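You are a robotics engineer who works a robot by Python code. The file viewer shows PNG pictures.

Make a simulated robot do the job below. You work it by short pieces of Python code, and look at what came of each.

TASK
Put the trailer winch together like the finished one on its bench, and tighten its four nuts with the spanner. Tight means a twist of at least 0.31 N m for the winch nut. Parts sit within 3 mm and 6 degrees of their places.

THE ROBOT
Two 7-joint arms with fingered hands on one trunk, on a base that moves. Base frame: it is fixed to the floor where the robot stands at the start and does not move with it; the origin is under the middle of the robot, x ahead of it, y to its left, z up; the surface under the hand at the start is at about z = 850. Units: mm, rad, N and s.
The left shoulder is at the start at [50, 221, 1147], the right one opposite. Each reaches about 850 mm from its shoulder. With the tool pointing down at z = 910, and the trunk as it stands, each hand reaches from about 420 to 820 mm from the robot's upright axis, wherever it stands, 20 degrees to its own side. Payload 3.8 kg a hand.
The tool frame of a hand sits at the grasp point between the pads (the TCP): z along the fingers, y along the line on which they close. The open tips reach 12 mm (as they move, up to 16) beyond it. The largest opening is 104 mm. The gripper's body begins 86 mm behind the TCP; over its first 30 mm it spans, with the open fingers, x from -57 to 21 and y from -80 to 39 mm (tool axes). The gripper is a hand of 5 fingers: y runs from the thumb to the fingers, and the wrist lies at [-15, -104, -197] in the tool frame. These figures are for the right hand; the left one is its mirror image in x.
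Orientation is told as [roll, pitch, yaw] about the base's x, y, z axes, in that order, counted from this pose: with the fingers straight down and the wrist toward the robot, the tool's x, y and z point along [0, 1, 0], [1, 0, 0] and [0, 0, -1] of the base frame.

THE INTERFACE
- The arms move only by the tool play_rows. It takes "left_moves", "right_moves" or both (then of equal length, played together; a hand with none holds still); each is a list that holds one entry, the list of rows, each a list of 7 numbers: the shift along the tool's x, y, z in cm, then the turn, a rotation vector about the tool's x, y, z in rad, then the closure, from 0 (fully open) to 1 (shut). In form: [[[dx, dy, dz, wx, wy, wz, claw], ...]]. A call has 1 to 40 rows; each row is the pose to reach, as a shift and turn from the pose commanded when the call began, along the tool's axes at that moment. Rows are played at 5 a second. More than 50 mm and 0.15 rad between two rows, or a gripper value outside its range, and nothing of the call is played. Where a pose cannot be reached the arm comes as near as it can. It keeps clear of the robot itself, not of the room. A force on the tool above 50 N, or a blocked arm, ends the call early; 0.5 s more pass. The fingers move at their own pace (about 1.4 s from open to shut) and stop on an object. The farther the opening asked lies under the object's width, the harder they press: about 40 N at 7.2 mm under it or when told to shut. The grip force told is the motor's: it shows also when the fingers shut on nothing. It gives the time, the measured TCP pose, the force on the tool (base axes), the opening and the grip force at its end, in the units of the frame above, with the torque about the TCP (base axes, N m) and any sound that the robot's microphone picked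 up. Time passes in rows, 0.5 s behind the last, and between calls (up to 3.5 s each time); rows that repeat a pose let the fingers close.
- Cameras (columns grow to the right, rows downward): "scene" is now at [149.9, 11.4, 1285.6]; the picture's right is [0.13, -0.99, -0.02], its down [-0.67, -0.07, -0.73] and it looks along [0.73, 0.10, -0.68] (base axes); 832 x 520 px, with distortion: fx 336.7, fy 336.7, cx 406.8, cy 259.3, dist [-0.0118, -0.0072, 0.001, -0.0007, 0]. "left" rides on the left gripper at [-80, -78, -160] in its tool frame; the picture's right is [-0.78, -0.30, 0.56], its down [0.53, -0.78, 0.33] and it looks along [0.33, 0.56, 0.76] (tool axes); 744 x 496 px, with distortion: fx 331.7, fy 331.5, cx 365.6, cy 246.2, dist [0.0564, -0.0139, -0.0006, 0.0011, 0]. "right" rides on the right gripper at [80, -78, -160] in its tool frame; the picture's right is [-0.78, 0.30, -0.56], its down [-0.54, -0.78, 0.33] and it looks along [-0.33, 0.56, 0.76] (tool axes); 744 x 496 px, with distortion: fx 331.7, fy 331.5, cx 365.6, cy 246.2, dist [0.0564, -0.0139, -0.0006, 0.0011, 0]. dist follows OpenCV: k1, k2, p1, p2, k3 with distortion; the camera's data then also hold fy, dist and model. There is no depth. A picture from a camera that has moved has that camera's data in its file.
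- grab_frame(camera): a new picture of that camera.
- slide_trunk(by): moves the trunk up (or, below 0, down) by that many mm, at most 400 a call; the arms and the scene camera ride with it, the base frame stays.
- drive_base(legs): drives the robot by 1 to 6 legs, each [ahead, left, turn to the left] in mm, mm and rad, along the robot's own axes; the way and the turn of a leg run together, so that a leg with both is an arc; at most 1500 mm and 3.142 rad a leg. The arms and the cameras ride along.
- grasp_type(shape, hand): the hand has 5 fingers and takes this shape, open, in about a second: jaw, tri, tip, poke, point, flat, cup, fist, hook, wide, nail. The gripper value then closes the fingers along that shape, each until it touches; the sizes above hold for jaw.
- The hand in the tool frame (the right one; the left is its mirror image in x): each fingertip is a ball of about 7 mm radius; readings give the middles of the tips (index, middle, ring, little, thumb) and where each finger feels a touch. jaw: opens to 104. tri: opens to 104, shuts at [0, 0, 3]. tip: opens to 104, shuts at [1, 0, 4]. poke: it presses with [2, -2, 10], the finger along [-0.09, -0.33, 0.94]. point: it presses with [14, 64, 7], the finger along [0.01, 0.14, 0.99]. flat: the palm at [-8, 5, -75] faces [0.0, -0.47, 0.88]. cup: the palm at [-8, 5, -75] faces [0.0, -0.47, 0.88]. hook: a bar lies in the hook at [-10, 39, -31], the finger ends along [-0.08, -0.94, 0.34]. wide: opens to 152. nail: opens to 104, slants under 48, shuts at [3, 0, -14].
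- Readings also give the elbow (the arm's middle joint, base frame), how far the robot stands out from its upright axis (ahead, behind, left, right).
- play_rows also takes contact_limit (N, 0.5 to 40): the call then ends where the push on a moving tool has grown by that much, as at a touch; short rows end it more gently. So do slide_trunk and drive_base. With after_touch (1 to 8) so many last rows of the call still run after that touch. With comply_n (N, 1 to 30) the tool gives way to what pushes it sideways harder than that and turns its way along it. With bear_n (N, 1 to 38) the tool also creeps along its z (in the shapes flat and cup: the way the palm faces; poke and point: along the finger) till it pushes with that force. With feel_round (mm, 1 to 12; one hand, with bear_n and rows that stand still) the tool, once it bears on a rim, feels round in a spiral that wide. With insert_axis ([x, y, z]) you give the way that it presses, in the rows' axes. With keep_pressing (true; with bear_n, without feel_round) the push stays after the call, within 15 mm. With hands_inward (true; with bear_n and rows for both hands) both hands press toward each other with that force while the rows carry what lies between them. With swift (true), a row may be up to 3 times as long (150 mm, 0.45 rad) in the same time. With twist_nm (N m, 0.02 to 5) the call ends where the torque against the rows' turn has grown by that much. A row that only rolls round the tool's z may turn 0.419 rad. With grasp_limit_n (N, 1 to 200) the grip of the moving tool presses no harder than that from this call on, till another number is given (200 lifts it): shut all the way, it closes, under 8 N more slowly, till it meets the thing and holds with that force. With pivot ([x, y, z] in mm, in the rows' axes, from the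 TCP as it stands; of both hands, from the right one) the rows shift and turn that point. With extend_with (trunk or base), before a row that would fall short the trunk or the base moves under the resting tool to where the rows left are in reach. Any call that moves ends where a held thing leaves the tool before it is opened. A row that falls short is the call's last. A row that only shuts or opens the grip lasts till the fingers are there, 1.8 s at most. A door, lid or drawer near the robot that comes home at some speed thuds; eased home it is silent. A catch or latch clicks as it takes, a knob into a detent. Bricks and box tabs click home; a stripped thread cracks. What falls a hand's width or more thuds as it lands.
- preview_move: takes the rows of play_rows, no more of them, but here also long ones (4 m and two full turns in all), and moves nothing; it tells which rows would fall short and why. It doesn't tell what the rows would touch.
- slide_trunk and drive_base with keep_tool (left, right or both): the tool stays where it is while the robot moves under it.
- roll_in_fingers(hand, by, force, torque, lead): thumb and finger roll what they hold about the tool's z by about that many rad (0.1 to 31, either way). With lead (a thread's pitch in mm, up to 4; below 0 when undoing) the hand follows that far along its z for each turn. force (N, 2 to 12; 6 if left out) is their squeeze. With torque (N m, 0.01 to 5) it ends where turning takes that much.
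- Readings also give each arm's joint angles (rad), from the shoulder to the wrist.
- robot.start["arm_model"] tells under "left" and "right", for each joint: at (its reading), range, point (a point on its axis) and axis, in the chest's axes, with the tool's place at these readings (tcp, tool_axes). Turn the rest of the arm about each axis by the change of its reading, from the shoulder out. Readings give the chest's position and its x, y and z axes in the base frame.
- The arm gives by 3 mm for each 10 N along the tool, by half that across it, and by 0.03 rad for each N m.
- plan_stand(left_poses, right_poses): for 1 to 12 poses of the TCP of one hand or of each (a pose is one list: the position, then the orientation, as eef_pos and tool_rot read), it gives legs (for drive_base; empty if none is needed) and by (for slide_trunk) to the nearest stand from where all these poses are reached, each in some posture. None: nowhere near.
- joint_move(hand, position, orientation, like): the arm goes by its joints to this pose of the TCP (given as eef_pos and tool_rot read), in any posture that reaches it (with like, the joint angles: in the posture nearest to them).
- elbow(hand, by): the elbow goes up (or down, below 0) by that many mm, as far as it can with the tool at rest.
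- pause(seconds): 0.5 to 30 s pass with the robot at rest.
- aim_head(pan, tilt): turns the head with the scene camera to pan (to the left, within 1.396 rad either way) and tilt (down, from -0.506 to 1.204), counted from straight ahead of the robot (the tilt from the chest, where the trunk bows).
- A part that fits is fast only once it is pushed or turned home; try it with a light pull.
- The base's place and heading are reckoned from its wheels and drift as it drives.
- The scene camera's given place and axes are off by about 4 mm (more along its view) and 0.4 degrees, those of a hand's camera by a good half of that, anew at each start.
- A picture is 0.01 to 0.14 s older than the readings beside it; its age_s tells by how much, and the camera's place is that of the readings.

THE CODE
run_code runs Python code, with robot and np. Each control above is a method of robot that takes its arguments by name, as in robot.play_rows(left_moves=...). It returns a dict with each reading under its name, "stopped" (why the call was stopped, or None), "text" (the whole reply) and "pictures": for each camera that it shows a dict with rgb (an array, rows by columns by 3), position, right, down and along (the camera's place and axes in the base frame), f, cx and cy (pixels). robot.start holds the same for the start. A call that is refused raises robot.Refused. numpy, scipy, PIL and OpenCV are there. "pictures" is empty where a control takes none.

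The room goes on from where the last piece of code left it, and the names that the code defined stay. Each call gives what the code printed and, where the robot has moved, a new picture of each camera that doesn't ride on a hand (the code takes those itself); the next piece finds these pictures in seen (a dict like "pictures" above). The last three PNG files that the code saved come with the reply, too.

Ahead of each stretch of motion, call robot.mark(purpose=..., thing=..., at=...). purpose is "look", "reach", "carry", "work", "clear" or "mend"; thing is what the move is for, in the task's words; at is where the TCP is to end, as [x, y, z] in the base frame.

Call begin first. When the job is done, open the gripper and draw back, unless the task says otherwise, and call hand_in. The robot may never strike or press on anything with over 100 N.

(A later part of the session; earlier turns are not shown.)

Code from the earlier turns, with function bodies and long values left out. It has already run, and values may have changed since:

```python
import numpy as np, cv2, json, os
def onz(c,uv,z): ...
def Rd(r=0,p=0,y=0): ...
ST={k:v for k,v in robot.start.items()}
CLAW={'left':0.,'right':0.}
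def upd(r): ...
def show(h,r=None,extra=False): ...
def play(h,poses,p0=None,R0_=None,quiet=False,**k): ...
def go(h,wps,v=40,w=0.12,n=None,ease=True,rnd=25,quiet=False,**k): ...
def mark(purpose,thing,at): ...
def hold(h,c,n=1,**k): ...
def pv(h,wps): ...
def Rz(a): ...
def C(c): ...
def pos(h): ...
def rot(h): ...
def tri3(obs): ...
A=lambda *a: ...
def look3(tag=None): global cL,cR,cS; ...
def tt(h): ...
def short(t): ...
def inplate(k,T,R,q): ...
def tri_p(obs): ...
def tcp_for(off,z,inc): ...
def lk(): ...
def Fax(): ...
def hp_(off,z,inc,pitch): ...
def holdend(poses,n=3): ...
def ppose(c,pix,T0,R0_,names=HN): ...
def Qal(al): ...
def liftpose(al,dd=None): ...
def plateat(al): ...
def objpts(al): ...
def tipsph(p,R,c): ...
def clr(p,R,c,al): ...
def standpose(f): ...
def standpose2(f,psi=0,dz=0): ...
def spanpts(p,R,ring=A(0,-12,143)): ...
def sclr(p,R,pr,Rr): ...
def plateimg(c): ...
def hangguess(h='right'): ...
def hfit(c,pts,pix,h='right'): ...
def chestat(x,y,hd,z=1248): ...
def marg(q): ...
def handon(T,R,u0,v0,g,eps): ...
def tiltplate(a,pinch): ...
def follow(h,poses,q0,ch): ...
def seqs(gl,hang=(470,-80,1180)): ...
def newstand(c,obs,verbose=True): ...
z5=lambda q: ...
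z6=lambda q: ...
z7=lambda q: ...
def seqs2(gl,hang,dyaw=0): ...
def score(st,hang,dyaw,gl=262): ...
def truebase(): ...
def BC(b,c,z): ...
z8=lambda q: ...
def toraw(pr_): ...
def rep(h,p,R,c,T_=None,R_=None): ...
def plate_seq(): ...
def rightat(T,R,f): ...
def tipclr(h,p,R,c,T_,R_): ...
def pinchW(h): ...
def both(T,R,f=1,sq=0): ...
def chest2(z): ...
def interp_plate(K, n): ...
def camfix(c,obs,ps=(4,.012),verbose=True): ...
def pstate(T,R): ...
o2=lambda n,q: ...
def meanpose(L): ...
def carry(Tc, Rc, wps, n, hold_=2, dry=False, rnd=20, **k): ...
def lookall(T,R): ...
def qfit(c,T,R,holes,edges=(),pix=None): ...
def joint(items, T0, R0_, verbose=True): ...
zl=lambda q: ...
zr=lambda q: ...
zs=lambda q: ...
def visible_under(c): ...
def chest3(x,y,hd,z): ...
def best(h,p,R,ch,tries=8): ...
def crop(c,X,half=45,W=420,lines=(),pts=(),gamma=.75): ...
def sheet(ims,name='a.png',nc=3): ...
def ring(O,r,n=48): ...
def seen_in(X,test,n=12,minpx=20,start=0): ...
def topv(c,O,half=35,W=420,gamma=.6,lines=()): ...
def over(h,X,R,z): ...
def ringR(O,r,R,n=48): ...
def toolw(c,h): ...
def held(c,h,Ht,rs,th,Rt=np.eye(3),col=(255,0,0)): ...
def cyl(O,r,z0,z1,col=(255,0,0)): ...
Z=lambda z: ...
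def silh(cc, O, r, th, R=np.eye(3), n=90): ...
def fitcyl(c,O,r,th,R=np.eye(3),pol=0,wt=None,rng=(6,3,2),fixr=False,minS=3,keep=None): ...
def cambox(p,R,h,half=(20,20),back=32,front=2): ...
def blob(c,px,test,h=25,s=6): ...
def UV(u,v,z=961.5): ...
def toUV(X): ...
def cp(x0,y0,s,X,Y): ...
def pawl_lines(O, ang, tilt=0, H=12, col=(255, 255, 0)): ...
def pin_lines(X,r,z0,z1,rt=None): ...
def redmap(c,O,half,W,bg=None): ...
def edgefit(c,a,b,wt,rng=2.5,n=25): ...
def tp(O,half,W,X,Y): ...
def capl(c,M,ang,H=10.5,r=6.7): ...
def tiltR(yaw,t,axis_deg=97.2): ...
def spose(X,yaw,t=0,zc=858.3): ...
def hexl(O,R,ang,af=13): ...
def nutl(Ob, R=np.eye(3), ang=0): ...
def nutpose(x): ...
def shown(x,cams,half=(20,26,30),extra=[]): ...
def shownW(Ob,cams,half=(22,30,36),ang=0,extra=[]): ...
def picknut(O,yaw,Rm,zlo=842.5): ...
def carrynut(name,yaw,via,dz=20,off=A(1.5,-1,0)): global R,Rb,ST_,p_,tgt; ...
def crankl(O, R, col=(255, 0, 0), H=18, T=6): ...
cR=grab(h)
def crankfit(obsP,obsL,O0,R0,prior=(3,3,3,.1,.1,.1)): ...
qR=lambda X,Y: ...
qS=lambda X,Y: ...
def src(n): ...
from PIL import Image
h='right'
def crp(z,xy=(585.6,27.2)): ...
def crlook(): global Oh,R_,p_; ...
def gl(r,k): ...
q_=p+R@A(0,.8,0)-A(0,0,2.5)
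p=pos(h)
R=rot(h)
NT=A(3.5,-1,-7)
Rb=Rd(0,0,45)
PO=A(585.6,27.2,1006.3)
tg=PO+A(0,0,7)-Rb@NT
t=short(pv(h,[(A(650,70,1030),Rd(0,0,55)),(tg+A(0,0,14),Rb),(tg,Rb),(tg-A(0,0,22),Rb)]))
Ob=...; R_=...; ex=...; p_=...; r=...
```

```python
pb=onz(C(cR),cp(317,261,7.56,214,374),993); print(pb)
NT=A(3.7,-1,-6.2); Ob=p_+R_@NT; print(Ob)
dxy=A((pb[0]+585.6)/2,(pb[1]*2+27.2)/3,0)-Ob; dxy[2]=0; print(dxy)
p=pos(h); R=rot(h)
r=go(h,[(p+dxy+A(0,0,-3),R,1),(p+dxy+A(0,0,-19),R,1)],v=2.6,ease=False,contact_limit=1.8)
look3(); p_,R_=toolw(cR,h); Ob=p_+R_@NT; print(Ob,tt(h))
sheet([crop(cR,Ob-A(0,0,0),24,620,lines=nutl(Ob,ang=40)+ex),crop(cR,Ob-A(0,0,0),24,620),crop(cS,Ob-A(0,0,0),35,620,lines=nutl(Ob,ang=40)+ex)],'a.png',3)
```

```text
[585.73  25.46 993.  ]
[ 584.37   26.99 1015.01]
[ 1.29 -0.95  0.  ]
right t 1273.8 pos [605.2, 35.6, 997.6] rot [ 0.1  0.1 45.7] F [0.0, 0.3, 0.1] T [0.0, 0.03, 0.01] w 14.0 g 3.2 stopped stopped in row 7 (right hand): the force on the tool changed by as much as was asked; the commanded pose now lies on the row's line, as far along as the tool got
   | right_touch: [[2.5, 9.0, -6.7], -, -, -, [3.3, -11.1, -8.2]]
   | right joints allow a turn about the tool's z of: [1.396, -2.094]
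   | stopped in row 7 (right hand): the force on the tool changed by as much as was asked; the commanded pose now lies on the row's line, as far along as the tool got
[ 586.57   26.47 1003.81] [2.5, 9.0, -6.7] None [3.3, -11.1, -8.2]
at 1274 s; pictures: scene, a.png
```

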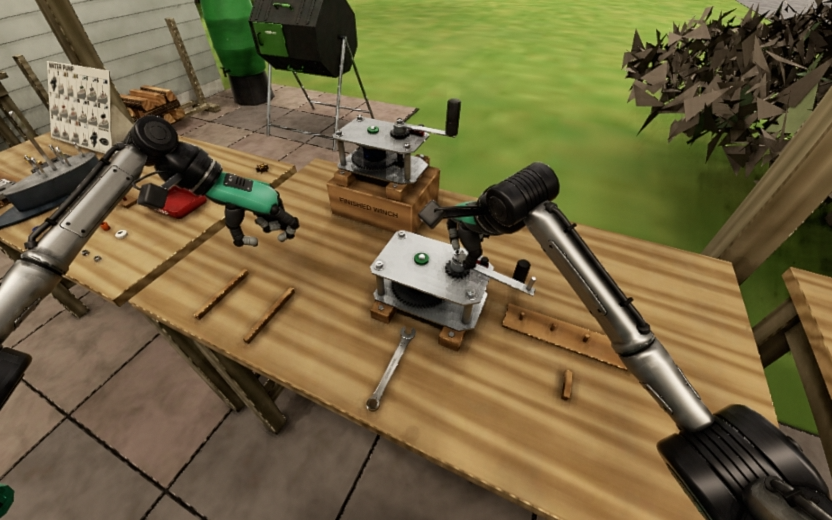

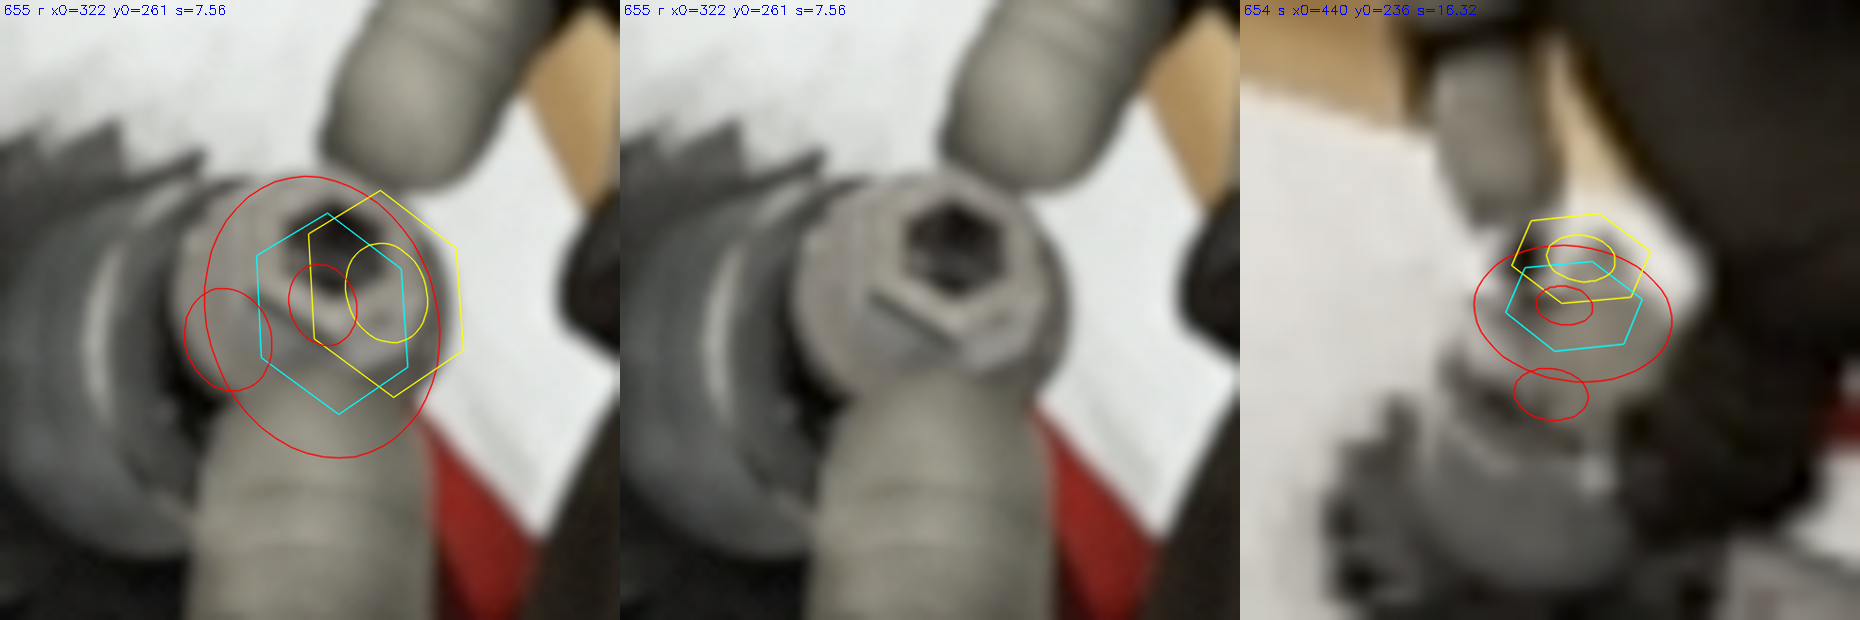

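```python
p=pos(h); R=rot(h); dd=R@A(-2.3,-1.2,0)
r=play(h,[(p+dd*.5+A(0,0,1.2),R,1),(p+dd+A(0,0,1.2),R,1),(p+dd+A(0,0,0),R,1),(p+dd+A(0,0,-1.5),R,1),(p+dd+A(0,0,-3),R,1),(p+dd+A(0,0,-4.5),R,1),(p+dd+A(0,0,-6),R,1)],contact_limit=2)
look3(); p_,R_=toolw(cR,h); Ob=p_+R_@NT; print(Ob,tt(h))
sheet([crop(cR,Ob-A(0,0,0),24,620,lines=nutl(Ob,ang=40)+ex),crop(cR,Ob-A(0,0,0),24,620),crop(cS,Ob-A(0,0,0),35,620)],'a.png',3)
```

```text
right t 1276.1 pos [604.3, 33.7, 992.0] rot [ 0.1  0.  45.7] F [1.1, 0.9, 1.9] T [0.01, 0.0, -0.04] w 13.4 g 4.2 stopped stopped in row 7 (right hand): the force on the tool changed by as much as was asked; the commanded pose now lies on the row's line, as far along as the tool got
   | right_touch: [[3.0, 9.1, -8.3], -, -, -, [1.9, -11.5, -6.3]]
   | right joints allow a turn about the tool's z of: [1.396, -2.094]
   | stopped in row 7 (right hand): the force on the tool changed by as much as was asked; the commanded pose now lies on the row's line, as far along as the tool got
[585.64  24.57 998.21] [3.0, 9.1, -8.3] None [1.9, -11.5, -6.3]
at 1276 s; pictures: scene, a.png
```

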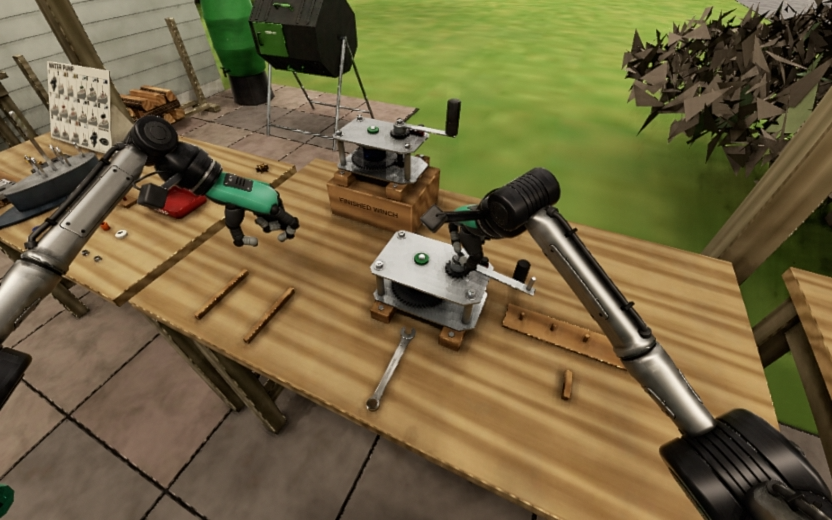

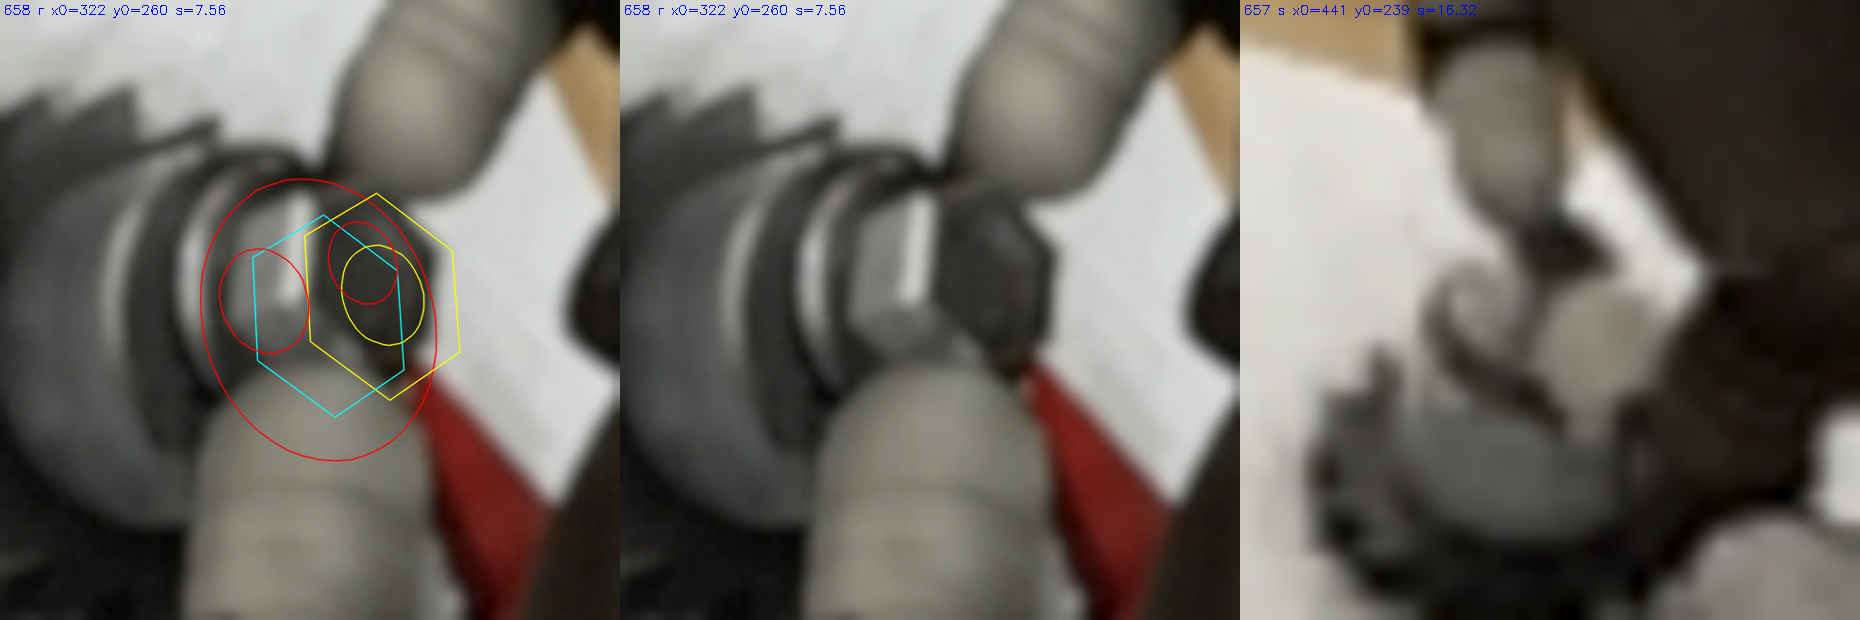

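```python
top=onz(C(cR),cp(322,260,7.56,368,278),1007.2); print(top,R_.T@(top-p_))
p=pos(h); R=rot(h)
tg=A(top[0],top[1],0)-R@A(3.8,-1.3,0); tg[2]=993.6
print(tg-p)
mark('work','nut',tg)
r=play(h,[(p+A(0,0,.6),R,.82),(tg,R,.8),(tg,R,.8)])
look3(); p_,R_=toolw(cR,h); Ob=A(top[0],top[1],998.2); print(R_.T@(Ob-p_))
sheet([crop(cR,Ob-A(0,0,0),24,620,lines=nutl(Ob,ang=36)),crop(cR,Ob-A(0,0,0),24,620),crop(cS,Ob-A(0,0,0),35,620)],'a.png',3)
```

```text
[ 584.89   26.01 1007.2 ] [  5.26  -0.51 -15.19]
[-0.45  1.57  1.6 ]
right t 1277.6 pos [605.2, 35.1, 994.0] rot [ 0.1  0.1 45.7] F [-0.2, 1.0, -0.3] T [-0.01, 0.01, 0.01] w 20.1 g 0.2 stopped None
   | right joints allow a turn about the tool's z of: [1.396, -2.094]
[ 4.91 -2.15 -4.19]
at 1278 s; pictures: scene, a.png
```

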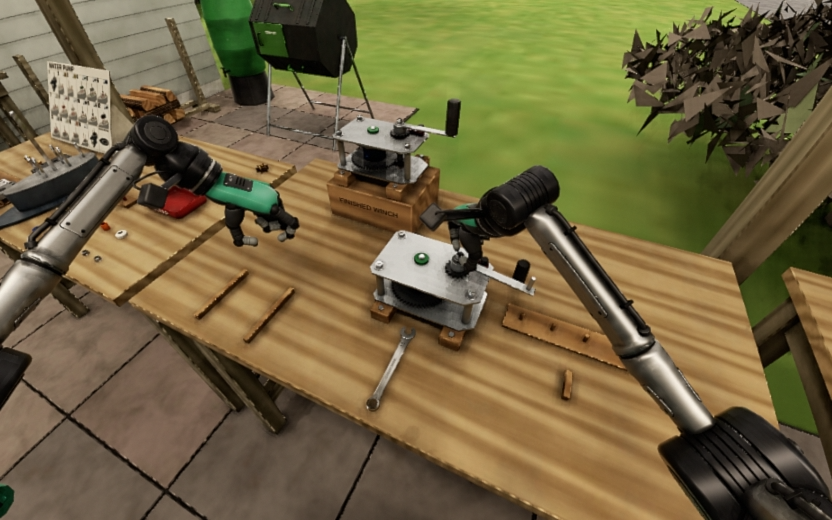

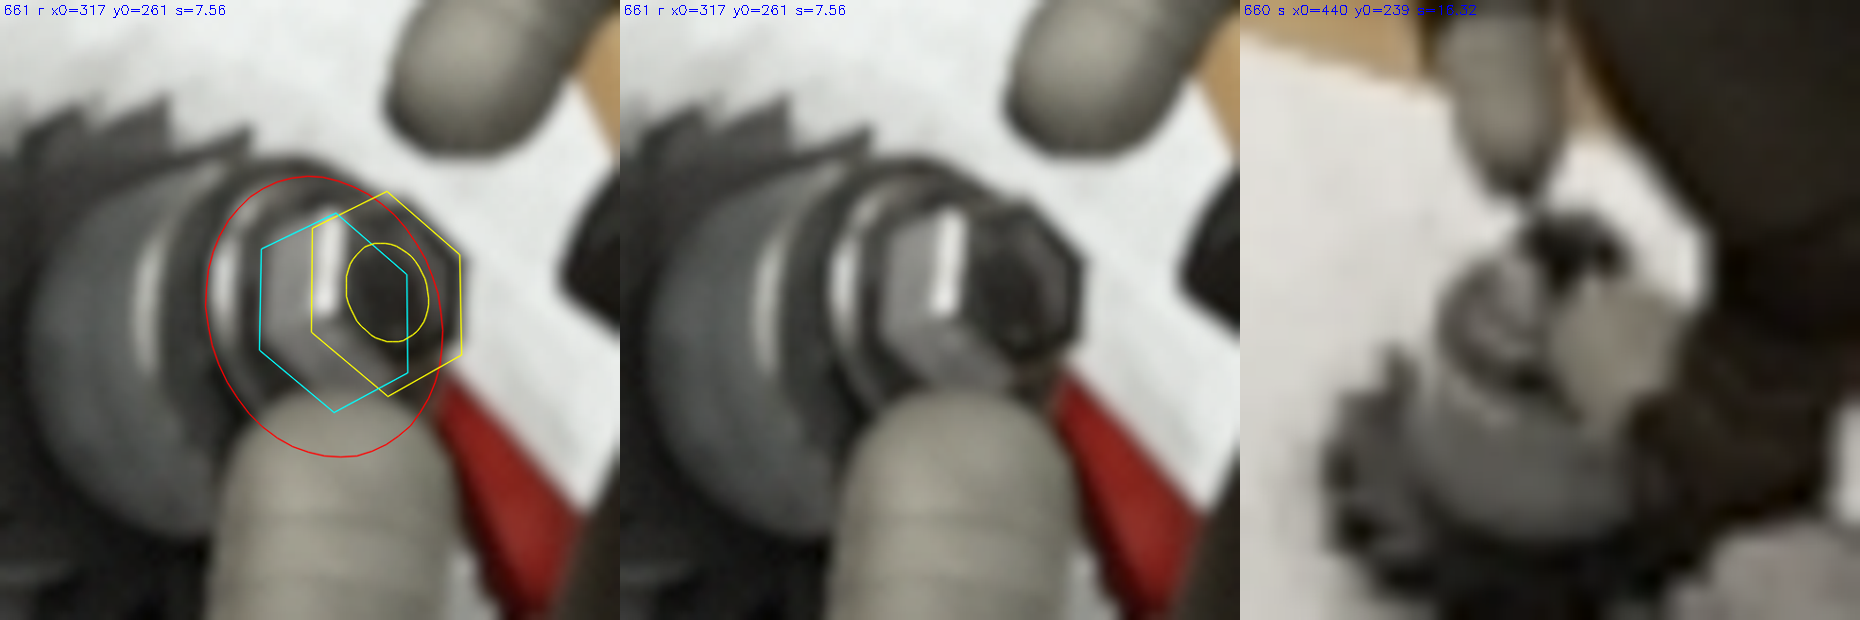

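```python
r=upd(robot.roll_in_fingers(hand=h,by=31,force=5,lead=1.1)); show(h,r,True) if False else print(r['text'][:200]); 
print({k:r.get(k) for k in ('stopped','fingers rolled','strokes','heard')}, pos(h), r['right_gripper_width'])
look3(); p_,R_=toolw(cR,h); Ob=A(top[0],top[1],993.5); print(R_.T@(Ob-p_))
Rc=Rz(np.radians(97.4)); L=crankl(A(586,27.1,993.3),Rc)
sheet([crop(cR,Ob,24,620,lines=nutl(Ob,ang=36)),crop(cR,Ob,24,620),crop(cS,A(594,-35,995),90,620,lines=L)],'a.png',3)
```

```text
time: 1338.9
left_eef_pos: [438.6, 329.6, 1010.8]
left_tool_rot: [-0.007, -0.003, -0.773]
left_wrist_force: [0.9, 0.9, -0.3]
left_mean force: [0.17, 0.1, -0.04]
left_wrist_torque: [-0.03, 0.02, 0.0]
l
{'stopped': None, 'fingers rolled': 20.508, 'strokes': 30, 'heard': None} [590.05  22.85 989.  ] 17.2
[ 5.89 -1.42 -4.49]
at 1339 s; pictures: scene, a.png
```

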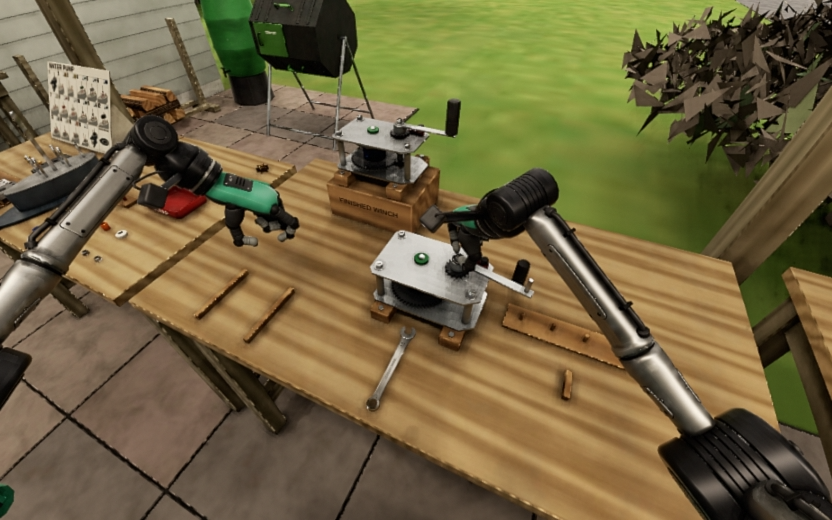

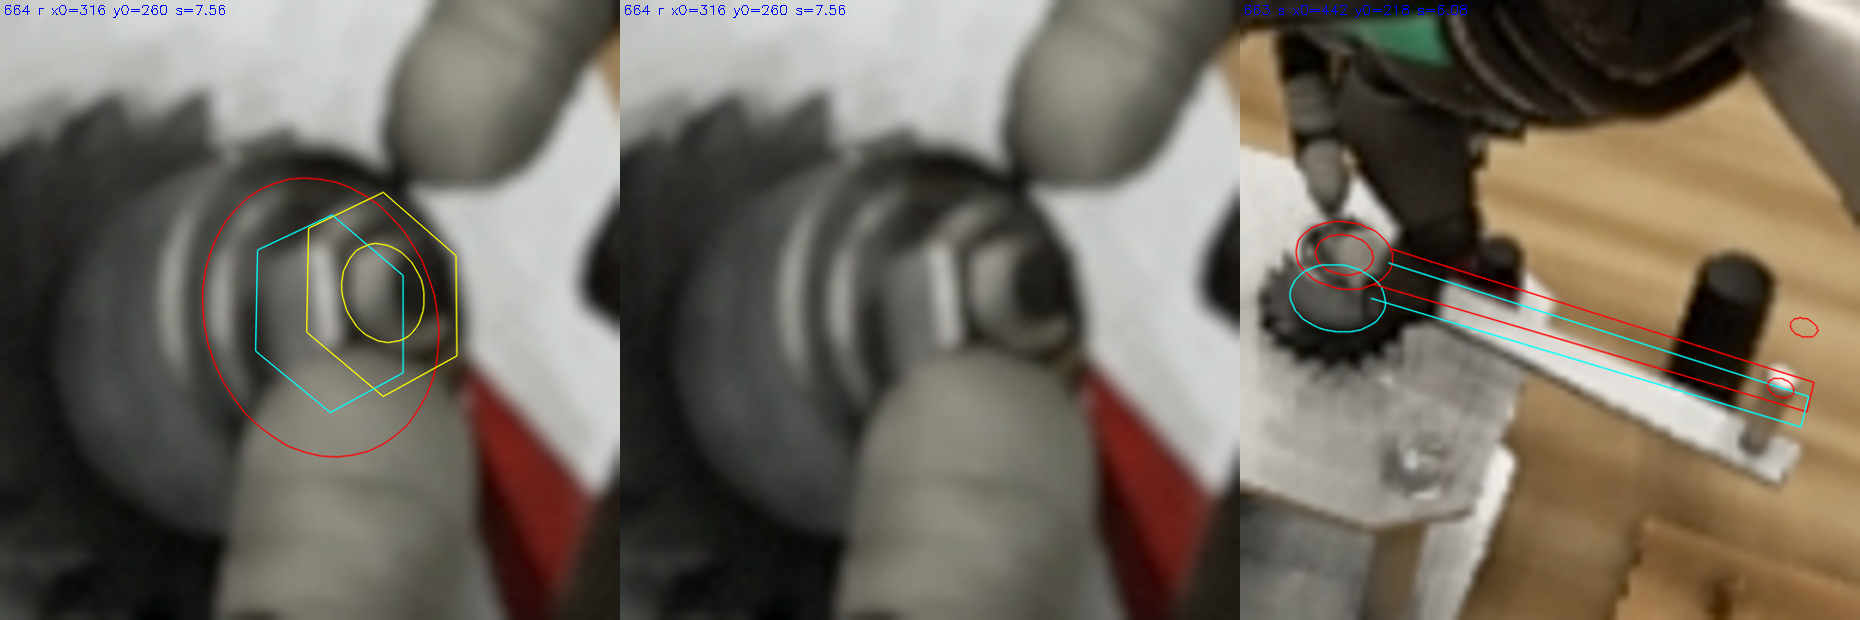

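```python
print(r['text'][-700:])
Image.fromarray(cR['rgb']).resize((1488,992),Image.LANCZOS).save('b.png')
pb_=cp(442,218,5.08,512,441); pt_=cp(442,218,5.08,542,380)
for z in (975,980,985,990,993):
    X=onz(C(cS),pb_,z); print(z,X,np.hypot(*(X-A(586,27.1,0))[:2]),np.degrees(np.arctan2(X[1]-27.1,X[0]-586)))
sheet([crop(cS,A(594,-35,995),90,900)],'a.png',1)
```

```text
force: [0.26, -0.14, 0.36]
right_wrist_torque: [-0.03, -0.01, 0.02]
right_gripper_width: 17.2
right_gripper_force: 0.1
right_shape: nail
right_fingertips: [[2.4, 15.8, -14.0], [-7.9, -3.2, -50.0], [-25.0, -7.0, -57.0], [-36.2, -6.9, -63.5], [4.2, -16.6, -15.5]]
right_joint angles: [0.663, 0.293, -0.642, 1.724, 0.401, -1.436, 0.375]
right_elbow: [419.7, -327.5, 1062.9]
trunk travel left (down, up): [-350.0, 107.0]
robot x, y, heading: [107.3, -159.8, 0.462]
stands out: [590.0, 368.0, 495.0, 361.0]
chest position: [88.9, -172.7, 1279.0]
chest axes: [[0.8941, 0.4467, -0.0317], [-0.4469, 0.8946, 0.0001], [0.0284, 0.0141, 0.9995]]
head pan, tilt: [0.099, 0.752]
fingers rolled: 20.508
strokes: 30
975 [ 581.4  -127.79  975.  ] 154.95486171335804 -91.70125606700151
980 [ 576.79 -127.7   980.  ] 155.06925125952586 -93.40416329371519
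985 [ 572.18 -127.6   985.  ] 155.32035022792962 -95.10306218723264
990 [ 567.58 -127.51  990.  ] 155.70749723380754 -96.79499525485276
993 [ 564.81 -127.46  993.  ] 156.00468195058494 -97.80560750272961
at 1339 s; pictures: b.png, a.png
```

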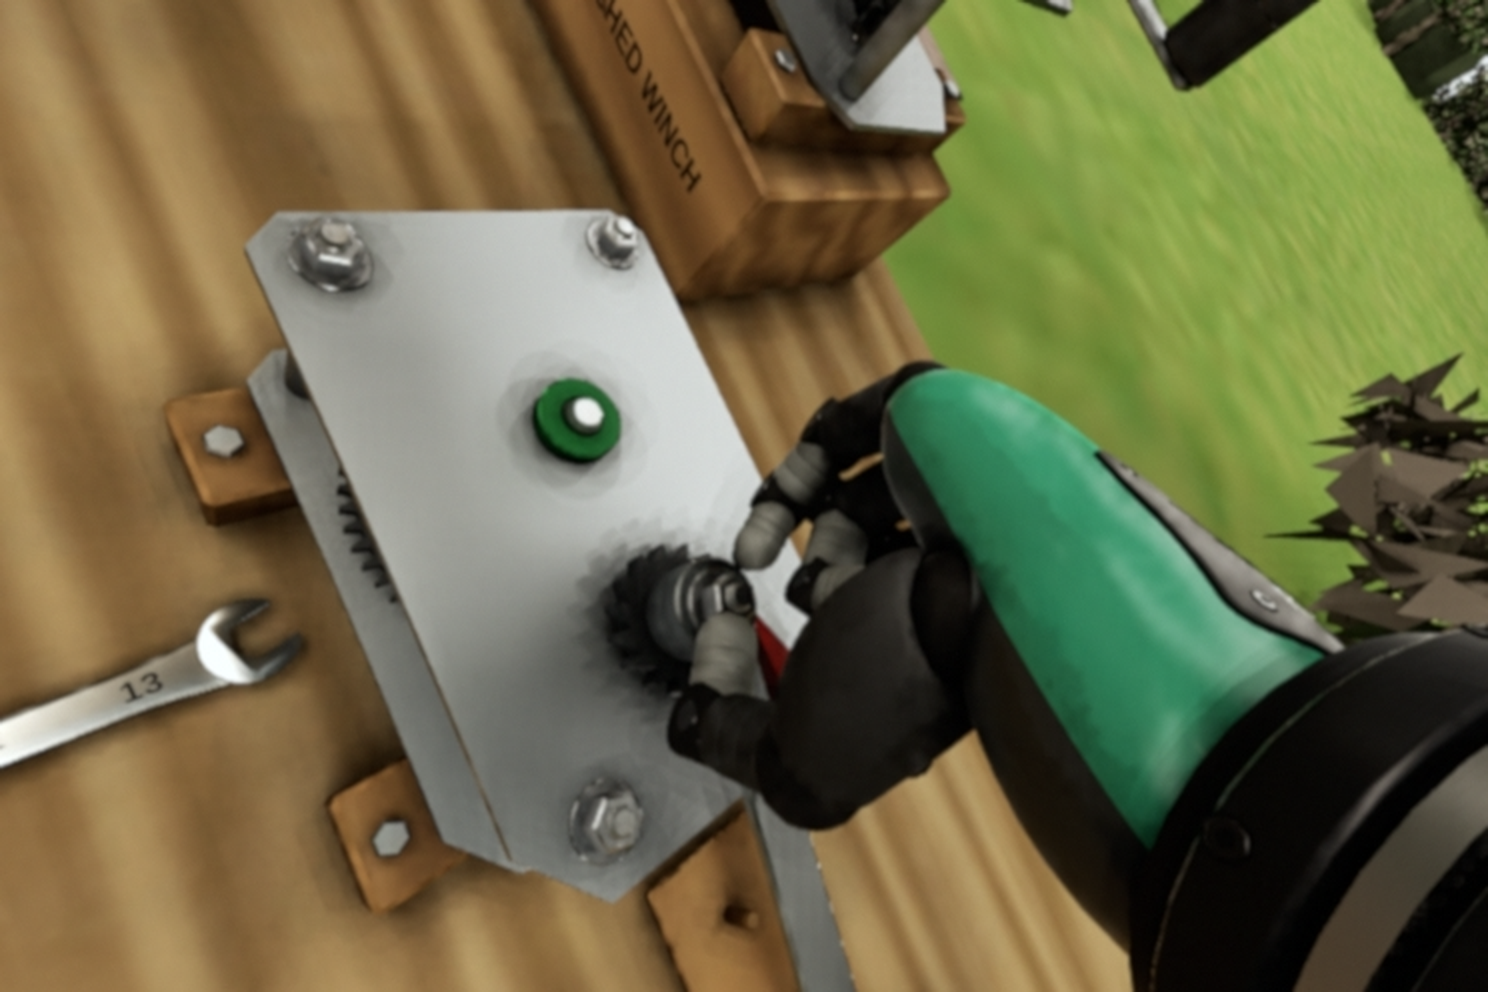

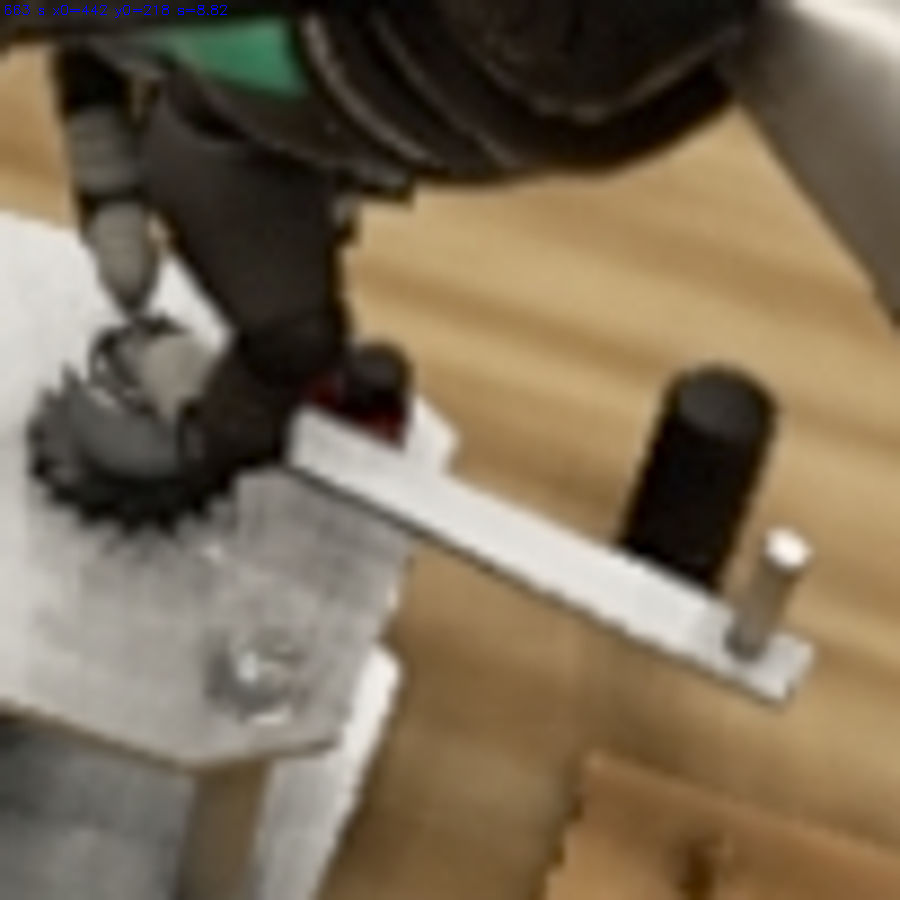

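```python
pb_=cp(442,218,8.82,748,640)
for z in (975,980,985,990,993):
    X=onz(C(cS),pb_,z); print(z,X,np.hypot(*(X-A(586,27.1,0))[:2]).round(1),np.degrees(np.arctan2(X[1]-27.1,X[0]-586)).round(1))
for z in (985,993):
    for q in ((814,845),(853,988),(757,832),(799,988)):
        X=onz(C(cR),cp(0,0,2,*q),z); print(z,q,X,np.hypot(*(X-A(586,27.1,0))[:2]).round(1),np.degrees(np.arctan2(X[1]-27.1,X[0]-586)).round(1))
```

```text
975 [597.33 -96.03 975.  ] 123.6 -84.7
980 [592.54 -96.3  980.  ] 123.6 -87.0
985 [587.75 -96.57 985.  ] 123.7 -89.2
990 [582.96 -96.84 990.  ] 124.0 -91.4
993 [580.09 -97.01 993.  ] 124.2 -92.7
985 (814, 845) [595.5  -46.79 985.  ] 74.5 -82.7
985 (853, 988) [591.95 -82.16 985.  ] 109.4 -86.9
985 (757, 832) [578.97 -35.22 985.  ] 62.7 -96.4
985 (799, 988) [575.99 -72.62 985.  ] 100.2 -95.7
993 (814, 845) [589.72 -43.34 993.  ] 70.5 -87.0
993 (853, 988) [586.35 -77.   993.  ] 104.1 -89.8
993 (757, 832) [573.99 -32.33 993.  ] 60.6 -101.4
993 (799, 988) [571.16 -67.92 993.  ] 96.2 -98.9
at 1339 s; pictures: none, as the robot has not moved
```

```python
r=upd(robot.roll_in_fingers(hand=h,by=14,force=5,lead=0.9)); print(r['text'][-260:])
print({k:r.get(k) for k in ('stopped','fingers rolled','strokes','heard')}, pos(h), r['right_gripper_width'])
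look3(); p_,R_=toolw(cR,h); Ob=A(top[0],top[1],993.5); print(R_.T@(Ob-p_))
sheet([crop(cR,Ob,24,620,lines=nutl(Ob,ang=36)),crop(cR,Ob,24,620),crop(cS,A(594,-35,995),90,620,lines=L)],'a.png',3)
```

```text
chest position: [88.9, -172.6, 1279.0]
chest axes: [[0.8941, 0.4467, -0.0318], [-0.4469, 0.8946, 0.0], [0.0284, 0.0142, 0.9995]]
head pan, tilt: [0.099, 0.752]
fingers rolled: 3.648
strokes: 6
stopped: it turns too hard, or the strokes slip, at about 0.10 N m
{'stopped': 'it turns too hard, or the strokes slip, at about 0.10 N m', 'fingers rolled': 3.648, 'strokes': 6, 'heard': None} [589.54  22.26 993.4 ] 17.3
[ 5.94 -0.64 -0.09]
at 1354 s; pictures: scene, a.png
```

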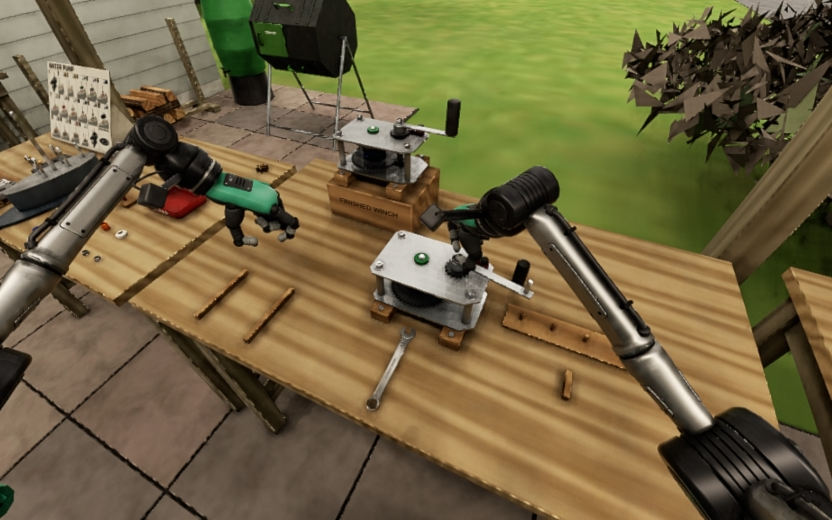

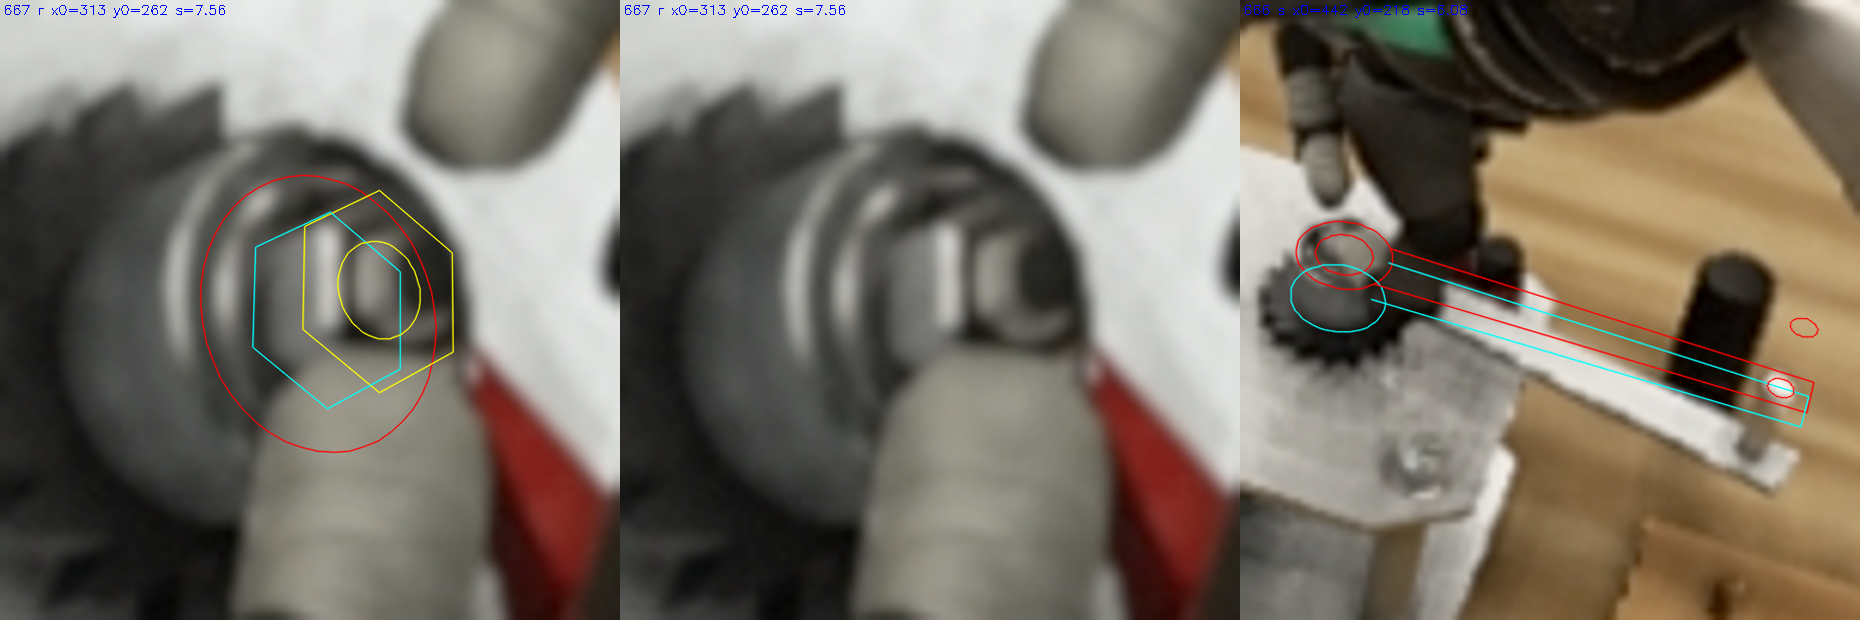

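```python
p=pos(h); R=rot(h); CLAW[h]=.83
Rk=Rd(0,0,55); pin0=A(578,-97,1012)
hov=A(pin0[0],pin0[1],1036)-Rk@A(3.5,-1,0)
print(short(pv(h,[(p+A(0,0,30),R),(hov,Rk),(hov-A(0,0,45),Rk)])))
mark('reach','crank',hov-A(0,0,45))
r=go(h,[(p+A(0,0,12),R,.8),(p+A(0,-8,38),R,.8),(hov+A(0,30,8),Rk,.8),(hov,Rk,.8)],v=26,rnd=12)
look3()
Image.fromarray(cR['rgb']).resize((1488,992),Image.LANCZOS).save('b.png')
sheet([crop(cR,pin0-A(0,0,15),35,620),crop(cS,pin0-A(0,0,15),35,620),crop(cS,A(586,27,993),30,620)],'a.png',3)
```

```text
every row is in reach
right t 1355.7 pos [597.9, -86.2, 1034.5] rot [-0.1 -0.2 55.6] F [-0.8, 0.0, -0.2] T [0.0, 0.03, 0.02] w 21.1 g 0.0 stopped None
   | right joints allow a turn about the tool's z of: [1.047, -3.316]
at 1356 s; pictures: scene, b.png, a.png
```

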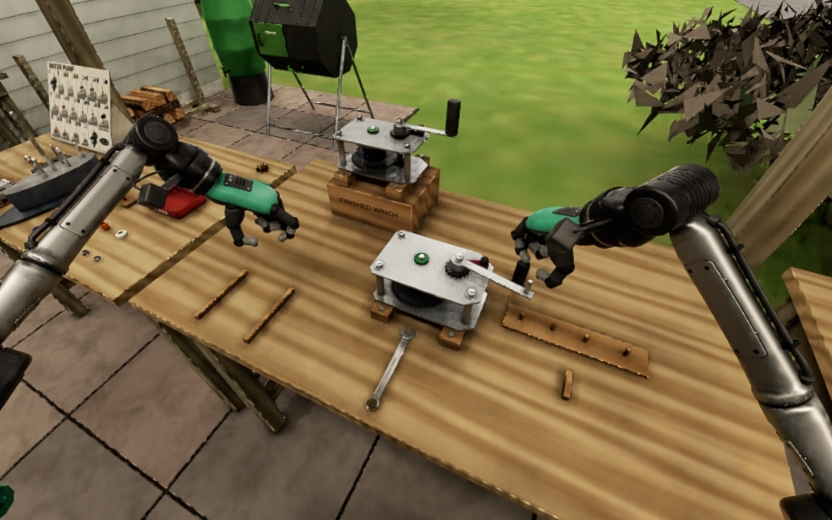

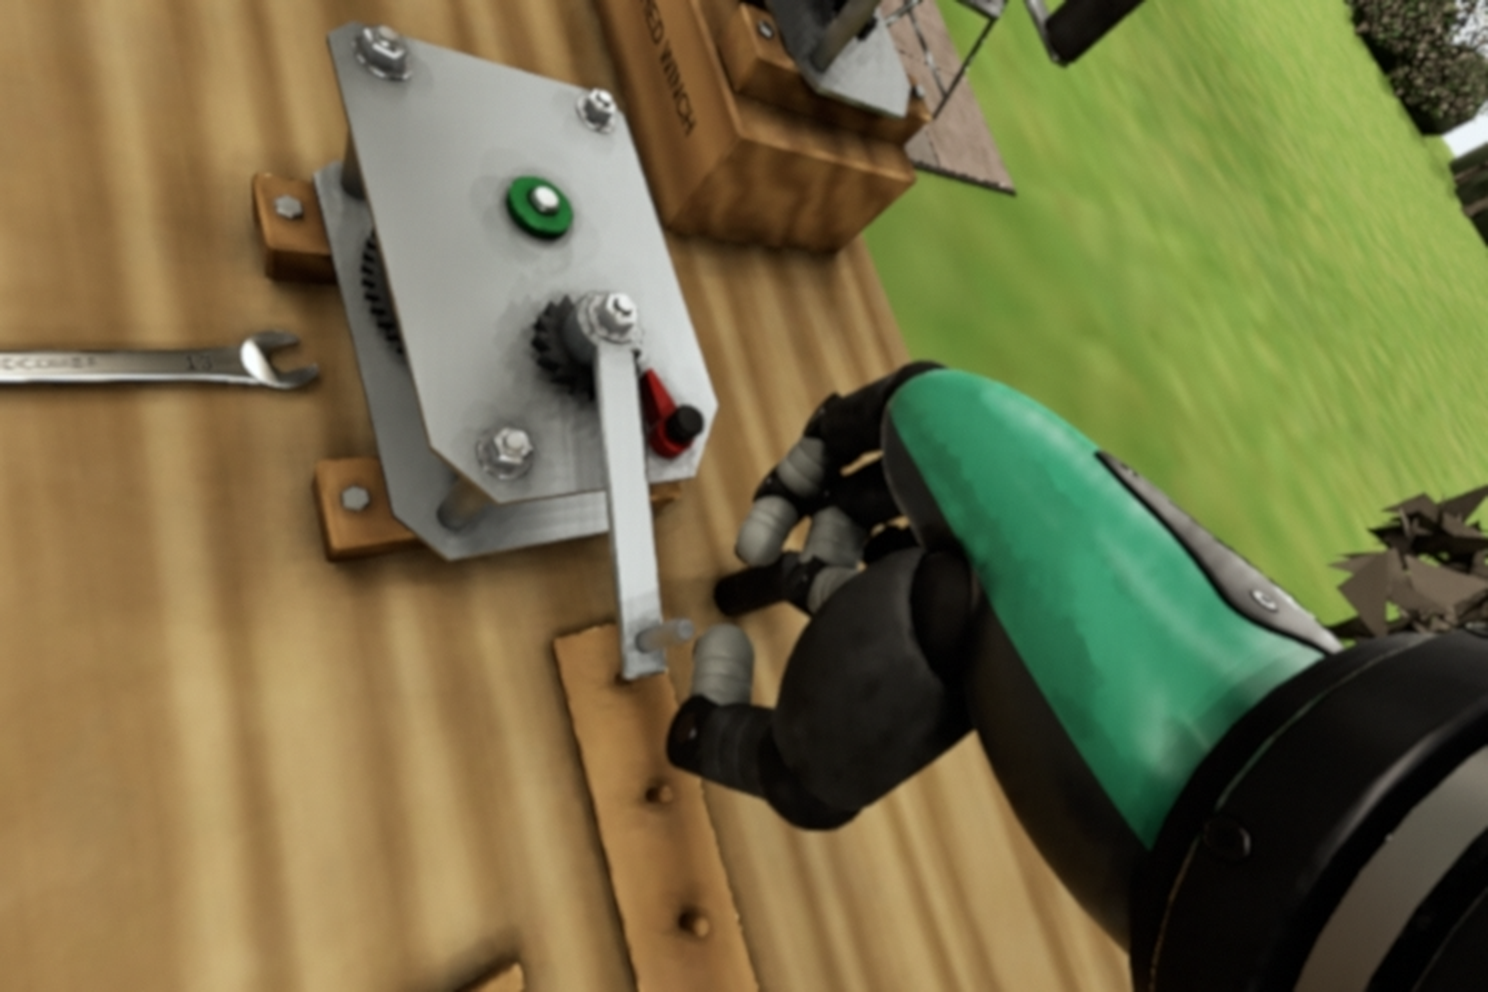

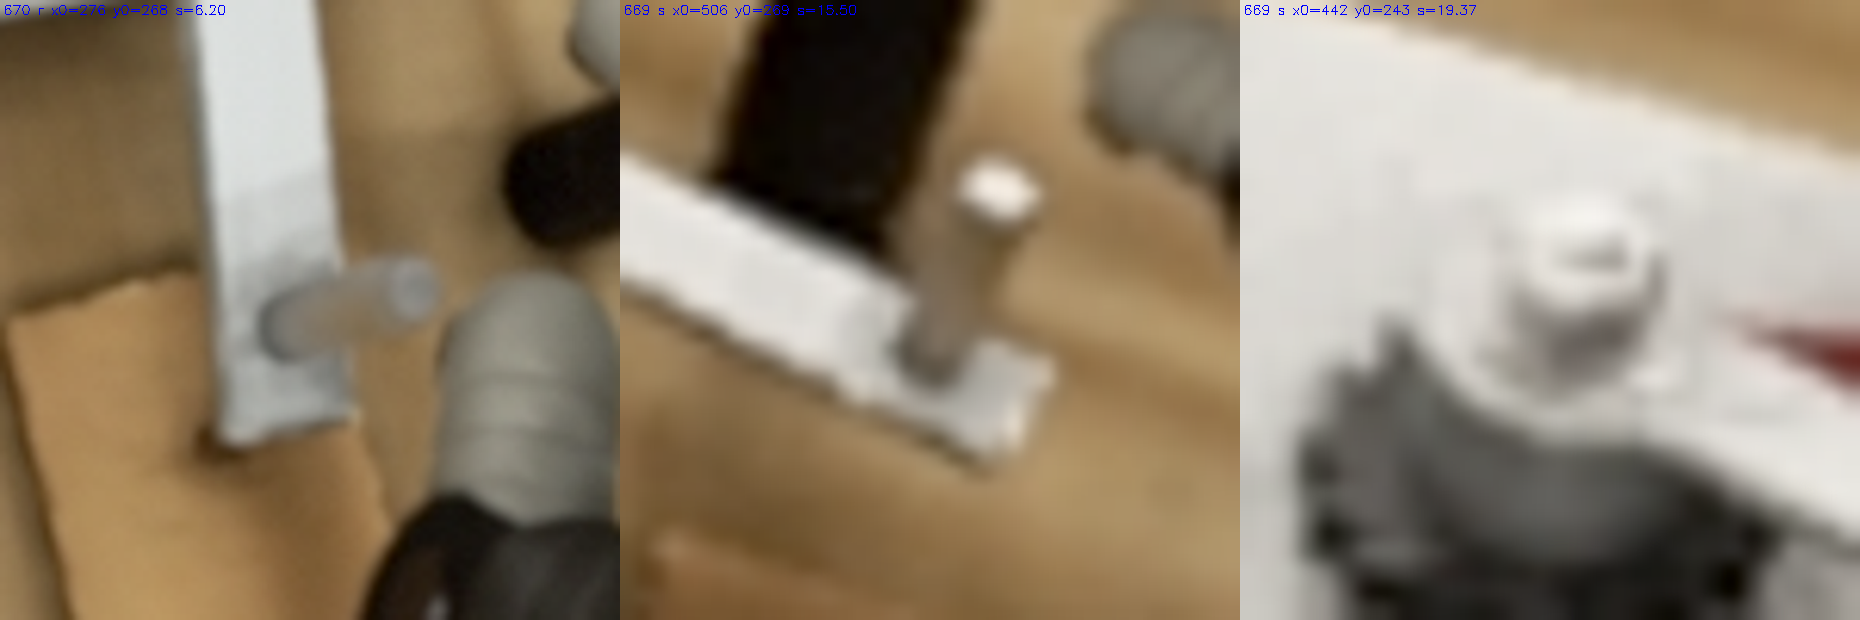

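```python
Xb,e1=tri3([(C(cR),cp(276,268,6.2,287,329)),(C(cS),cp(506,269,15.5,312,358))])
Xt,e2=tri3([(C(cR),cp(276,268,6.2,414,288)),(C(cS),cp(506,269,15.5,380,188))])
print(Xb,e1,Xt,e2,np.degrees(np.arctan2(Xb[1]-27.1,Xb[0]-586)),np.hypot(*(Xb-A(586,27.1,0))[:2]))
Ob=A(586,26.5,993.5)
sheet([crop(cR,Ob,24,620,lines=nutl(Ob,ang=36)+pin_lines(A(586,26.5,1006.3),4,1002.5,1006.3,3)),crop(cR,Ob,24,620),crop(cR,A(610,0,970),40,620)],'a.png',3)
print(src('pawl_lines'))
```

```text
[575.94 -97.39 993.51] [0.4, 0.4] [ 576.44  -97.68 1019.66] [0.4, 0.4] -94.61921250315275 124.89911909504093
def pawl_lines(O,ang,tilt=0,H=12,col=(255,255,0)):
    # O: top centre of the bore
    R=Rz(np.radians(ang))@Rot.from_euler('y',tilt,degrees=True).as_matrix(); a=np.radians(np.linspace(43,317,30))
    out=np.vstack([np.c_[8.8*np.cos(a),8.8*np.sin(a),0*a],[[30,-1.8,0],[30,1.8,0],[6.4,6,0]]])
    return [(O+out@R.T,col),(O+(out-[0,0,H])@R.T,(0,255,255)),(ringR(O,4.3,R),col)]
at 1356 s; pictures: a.png
```

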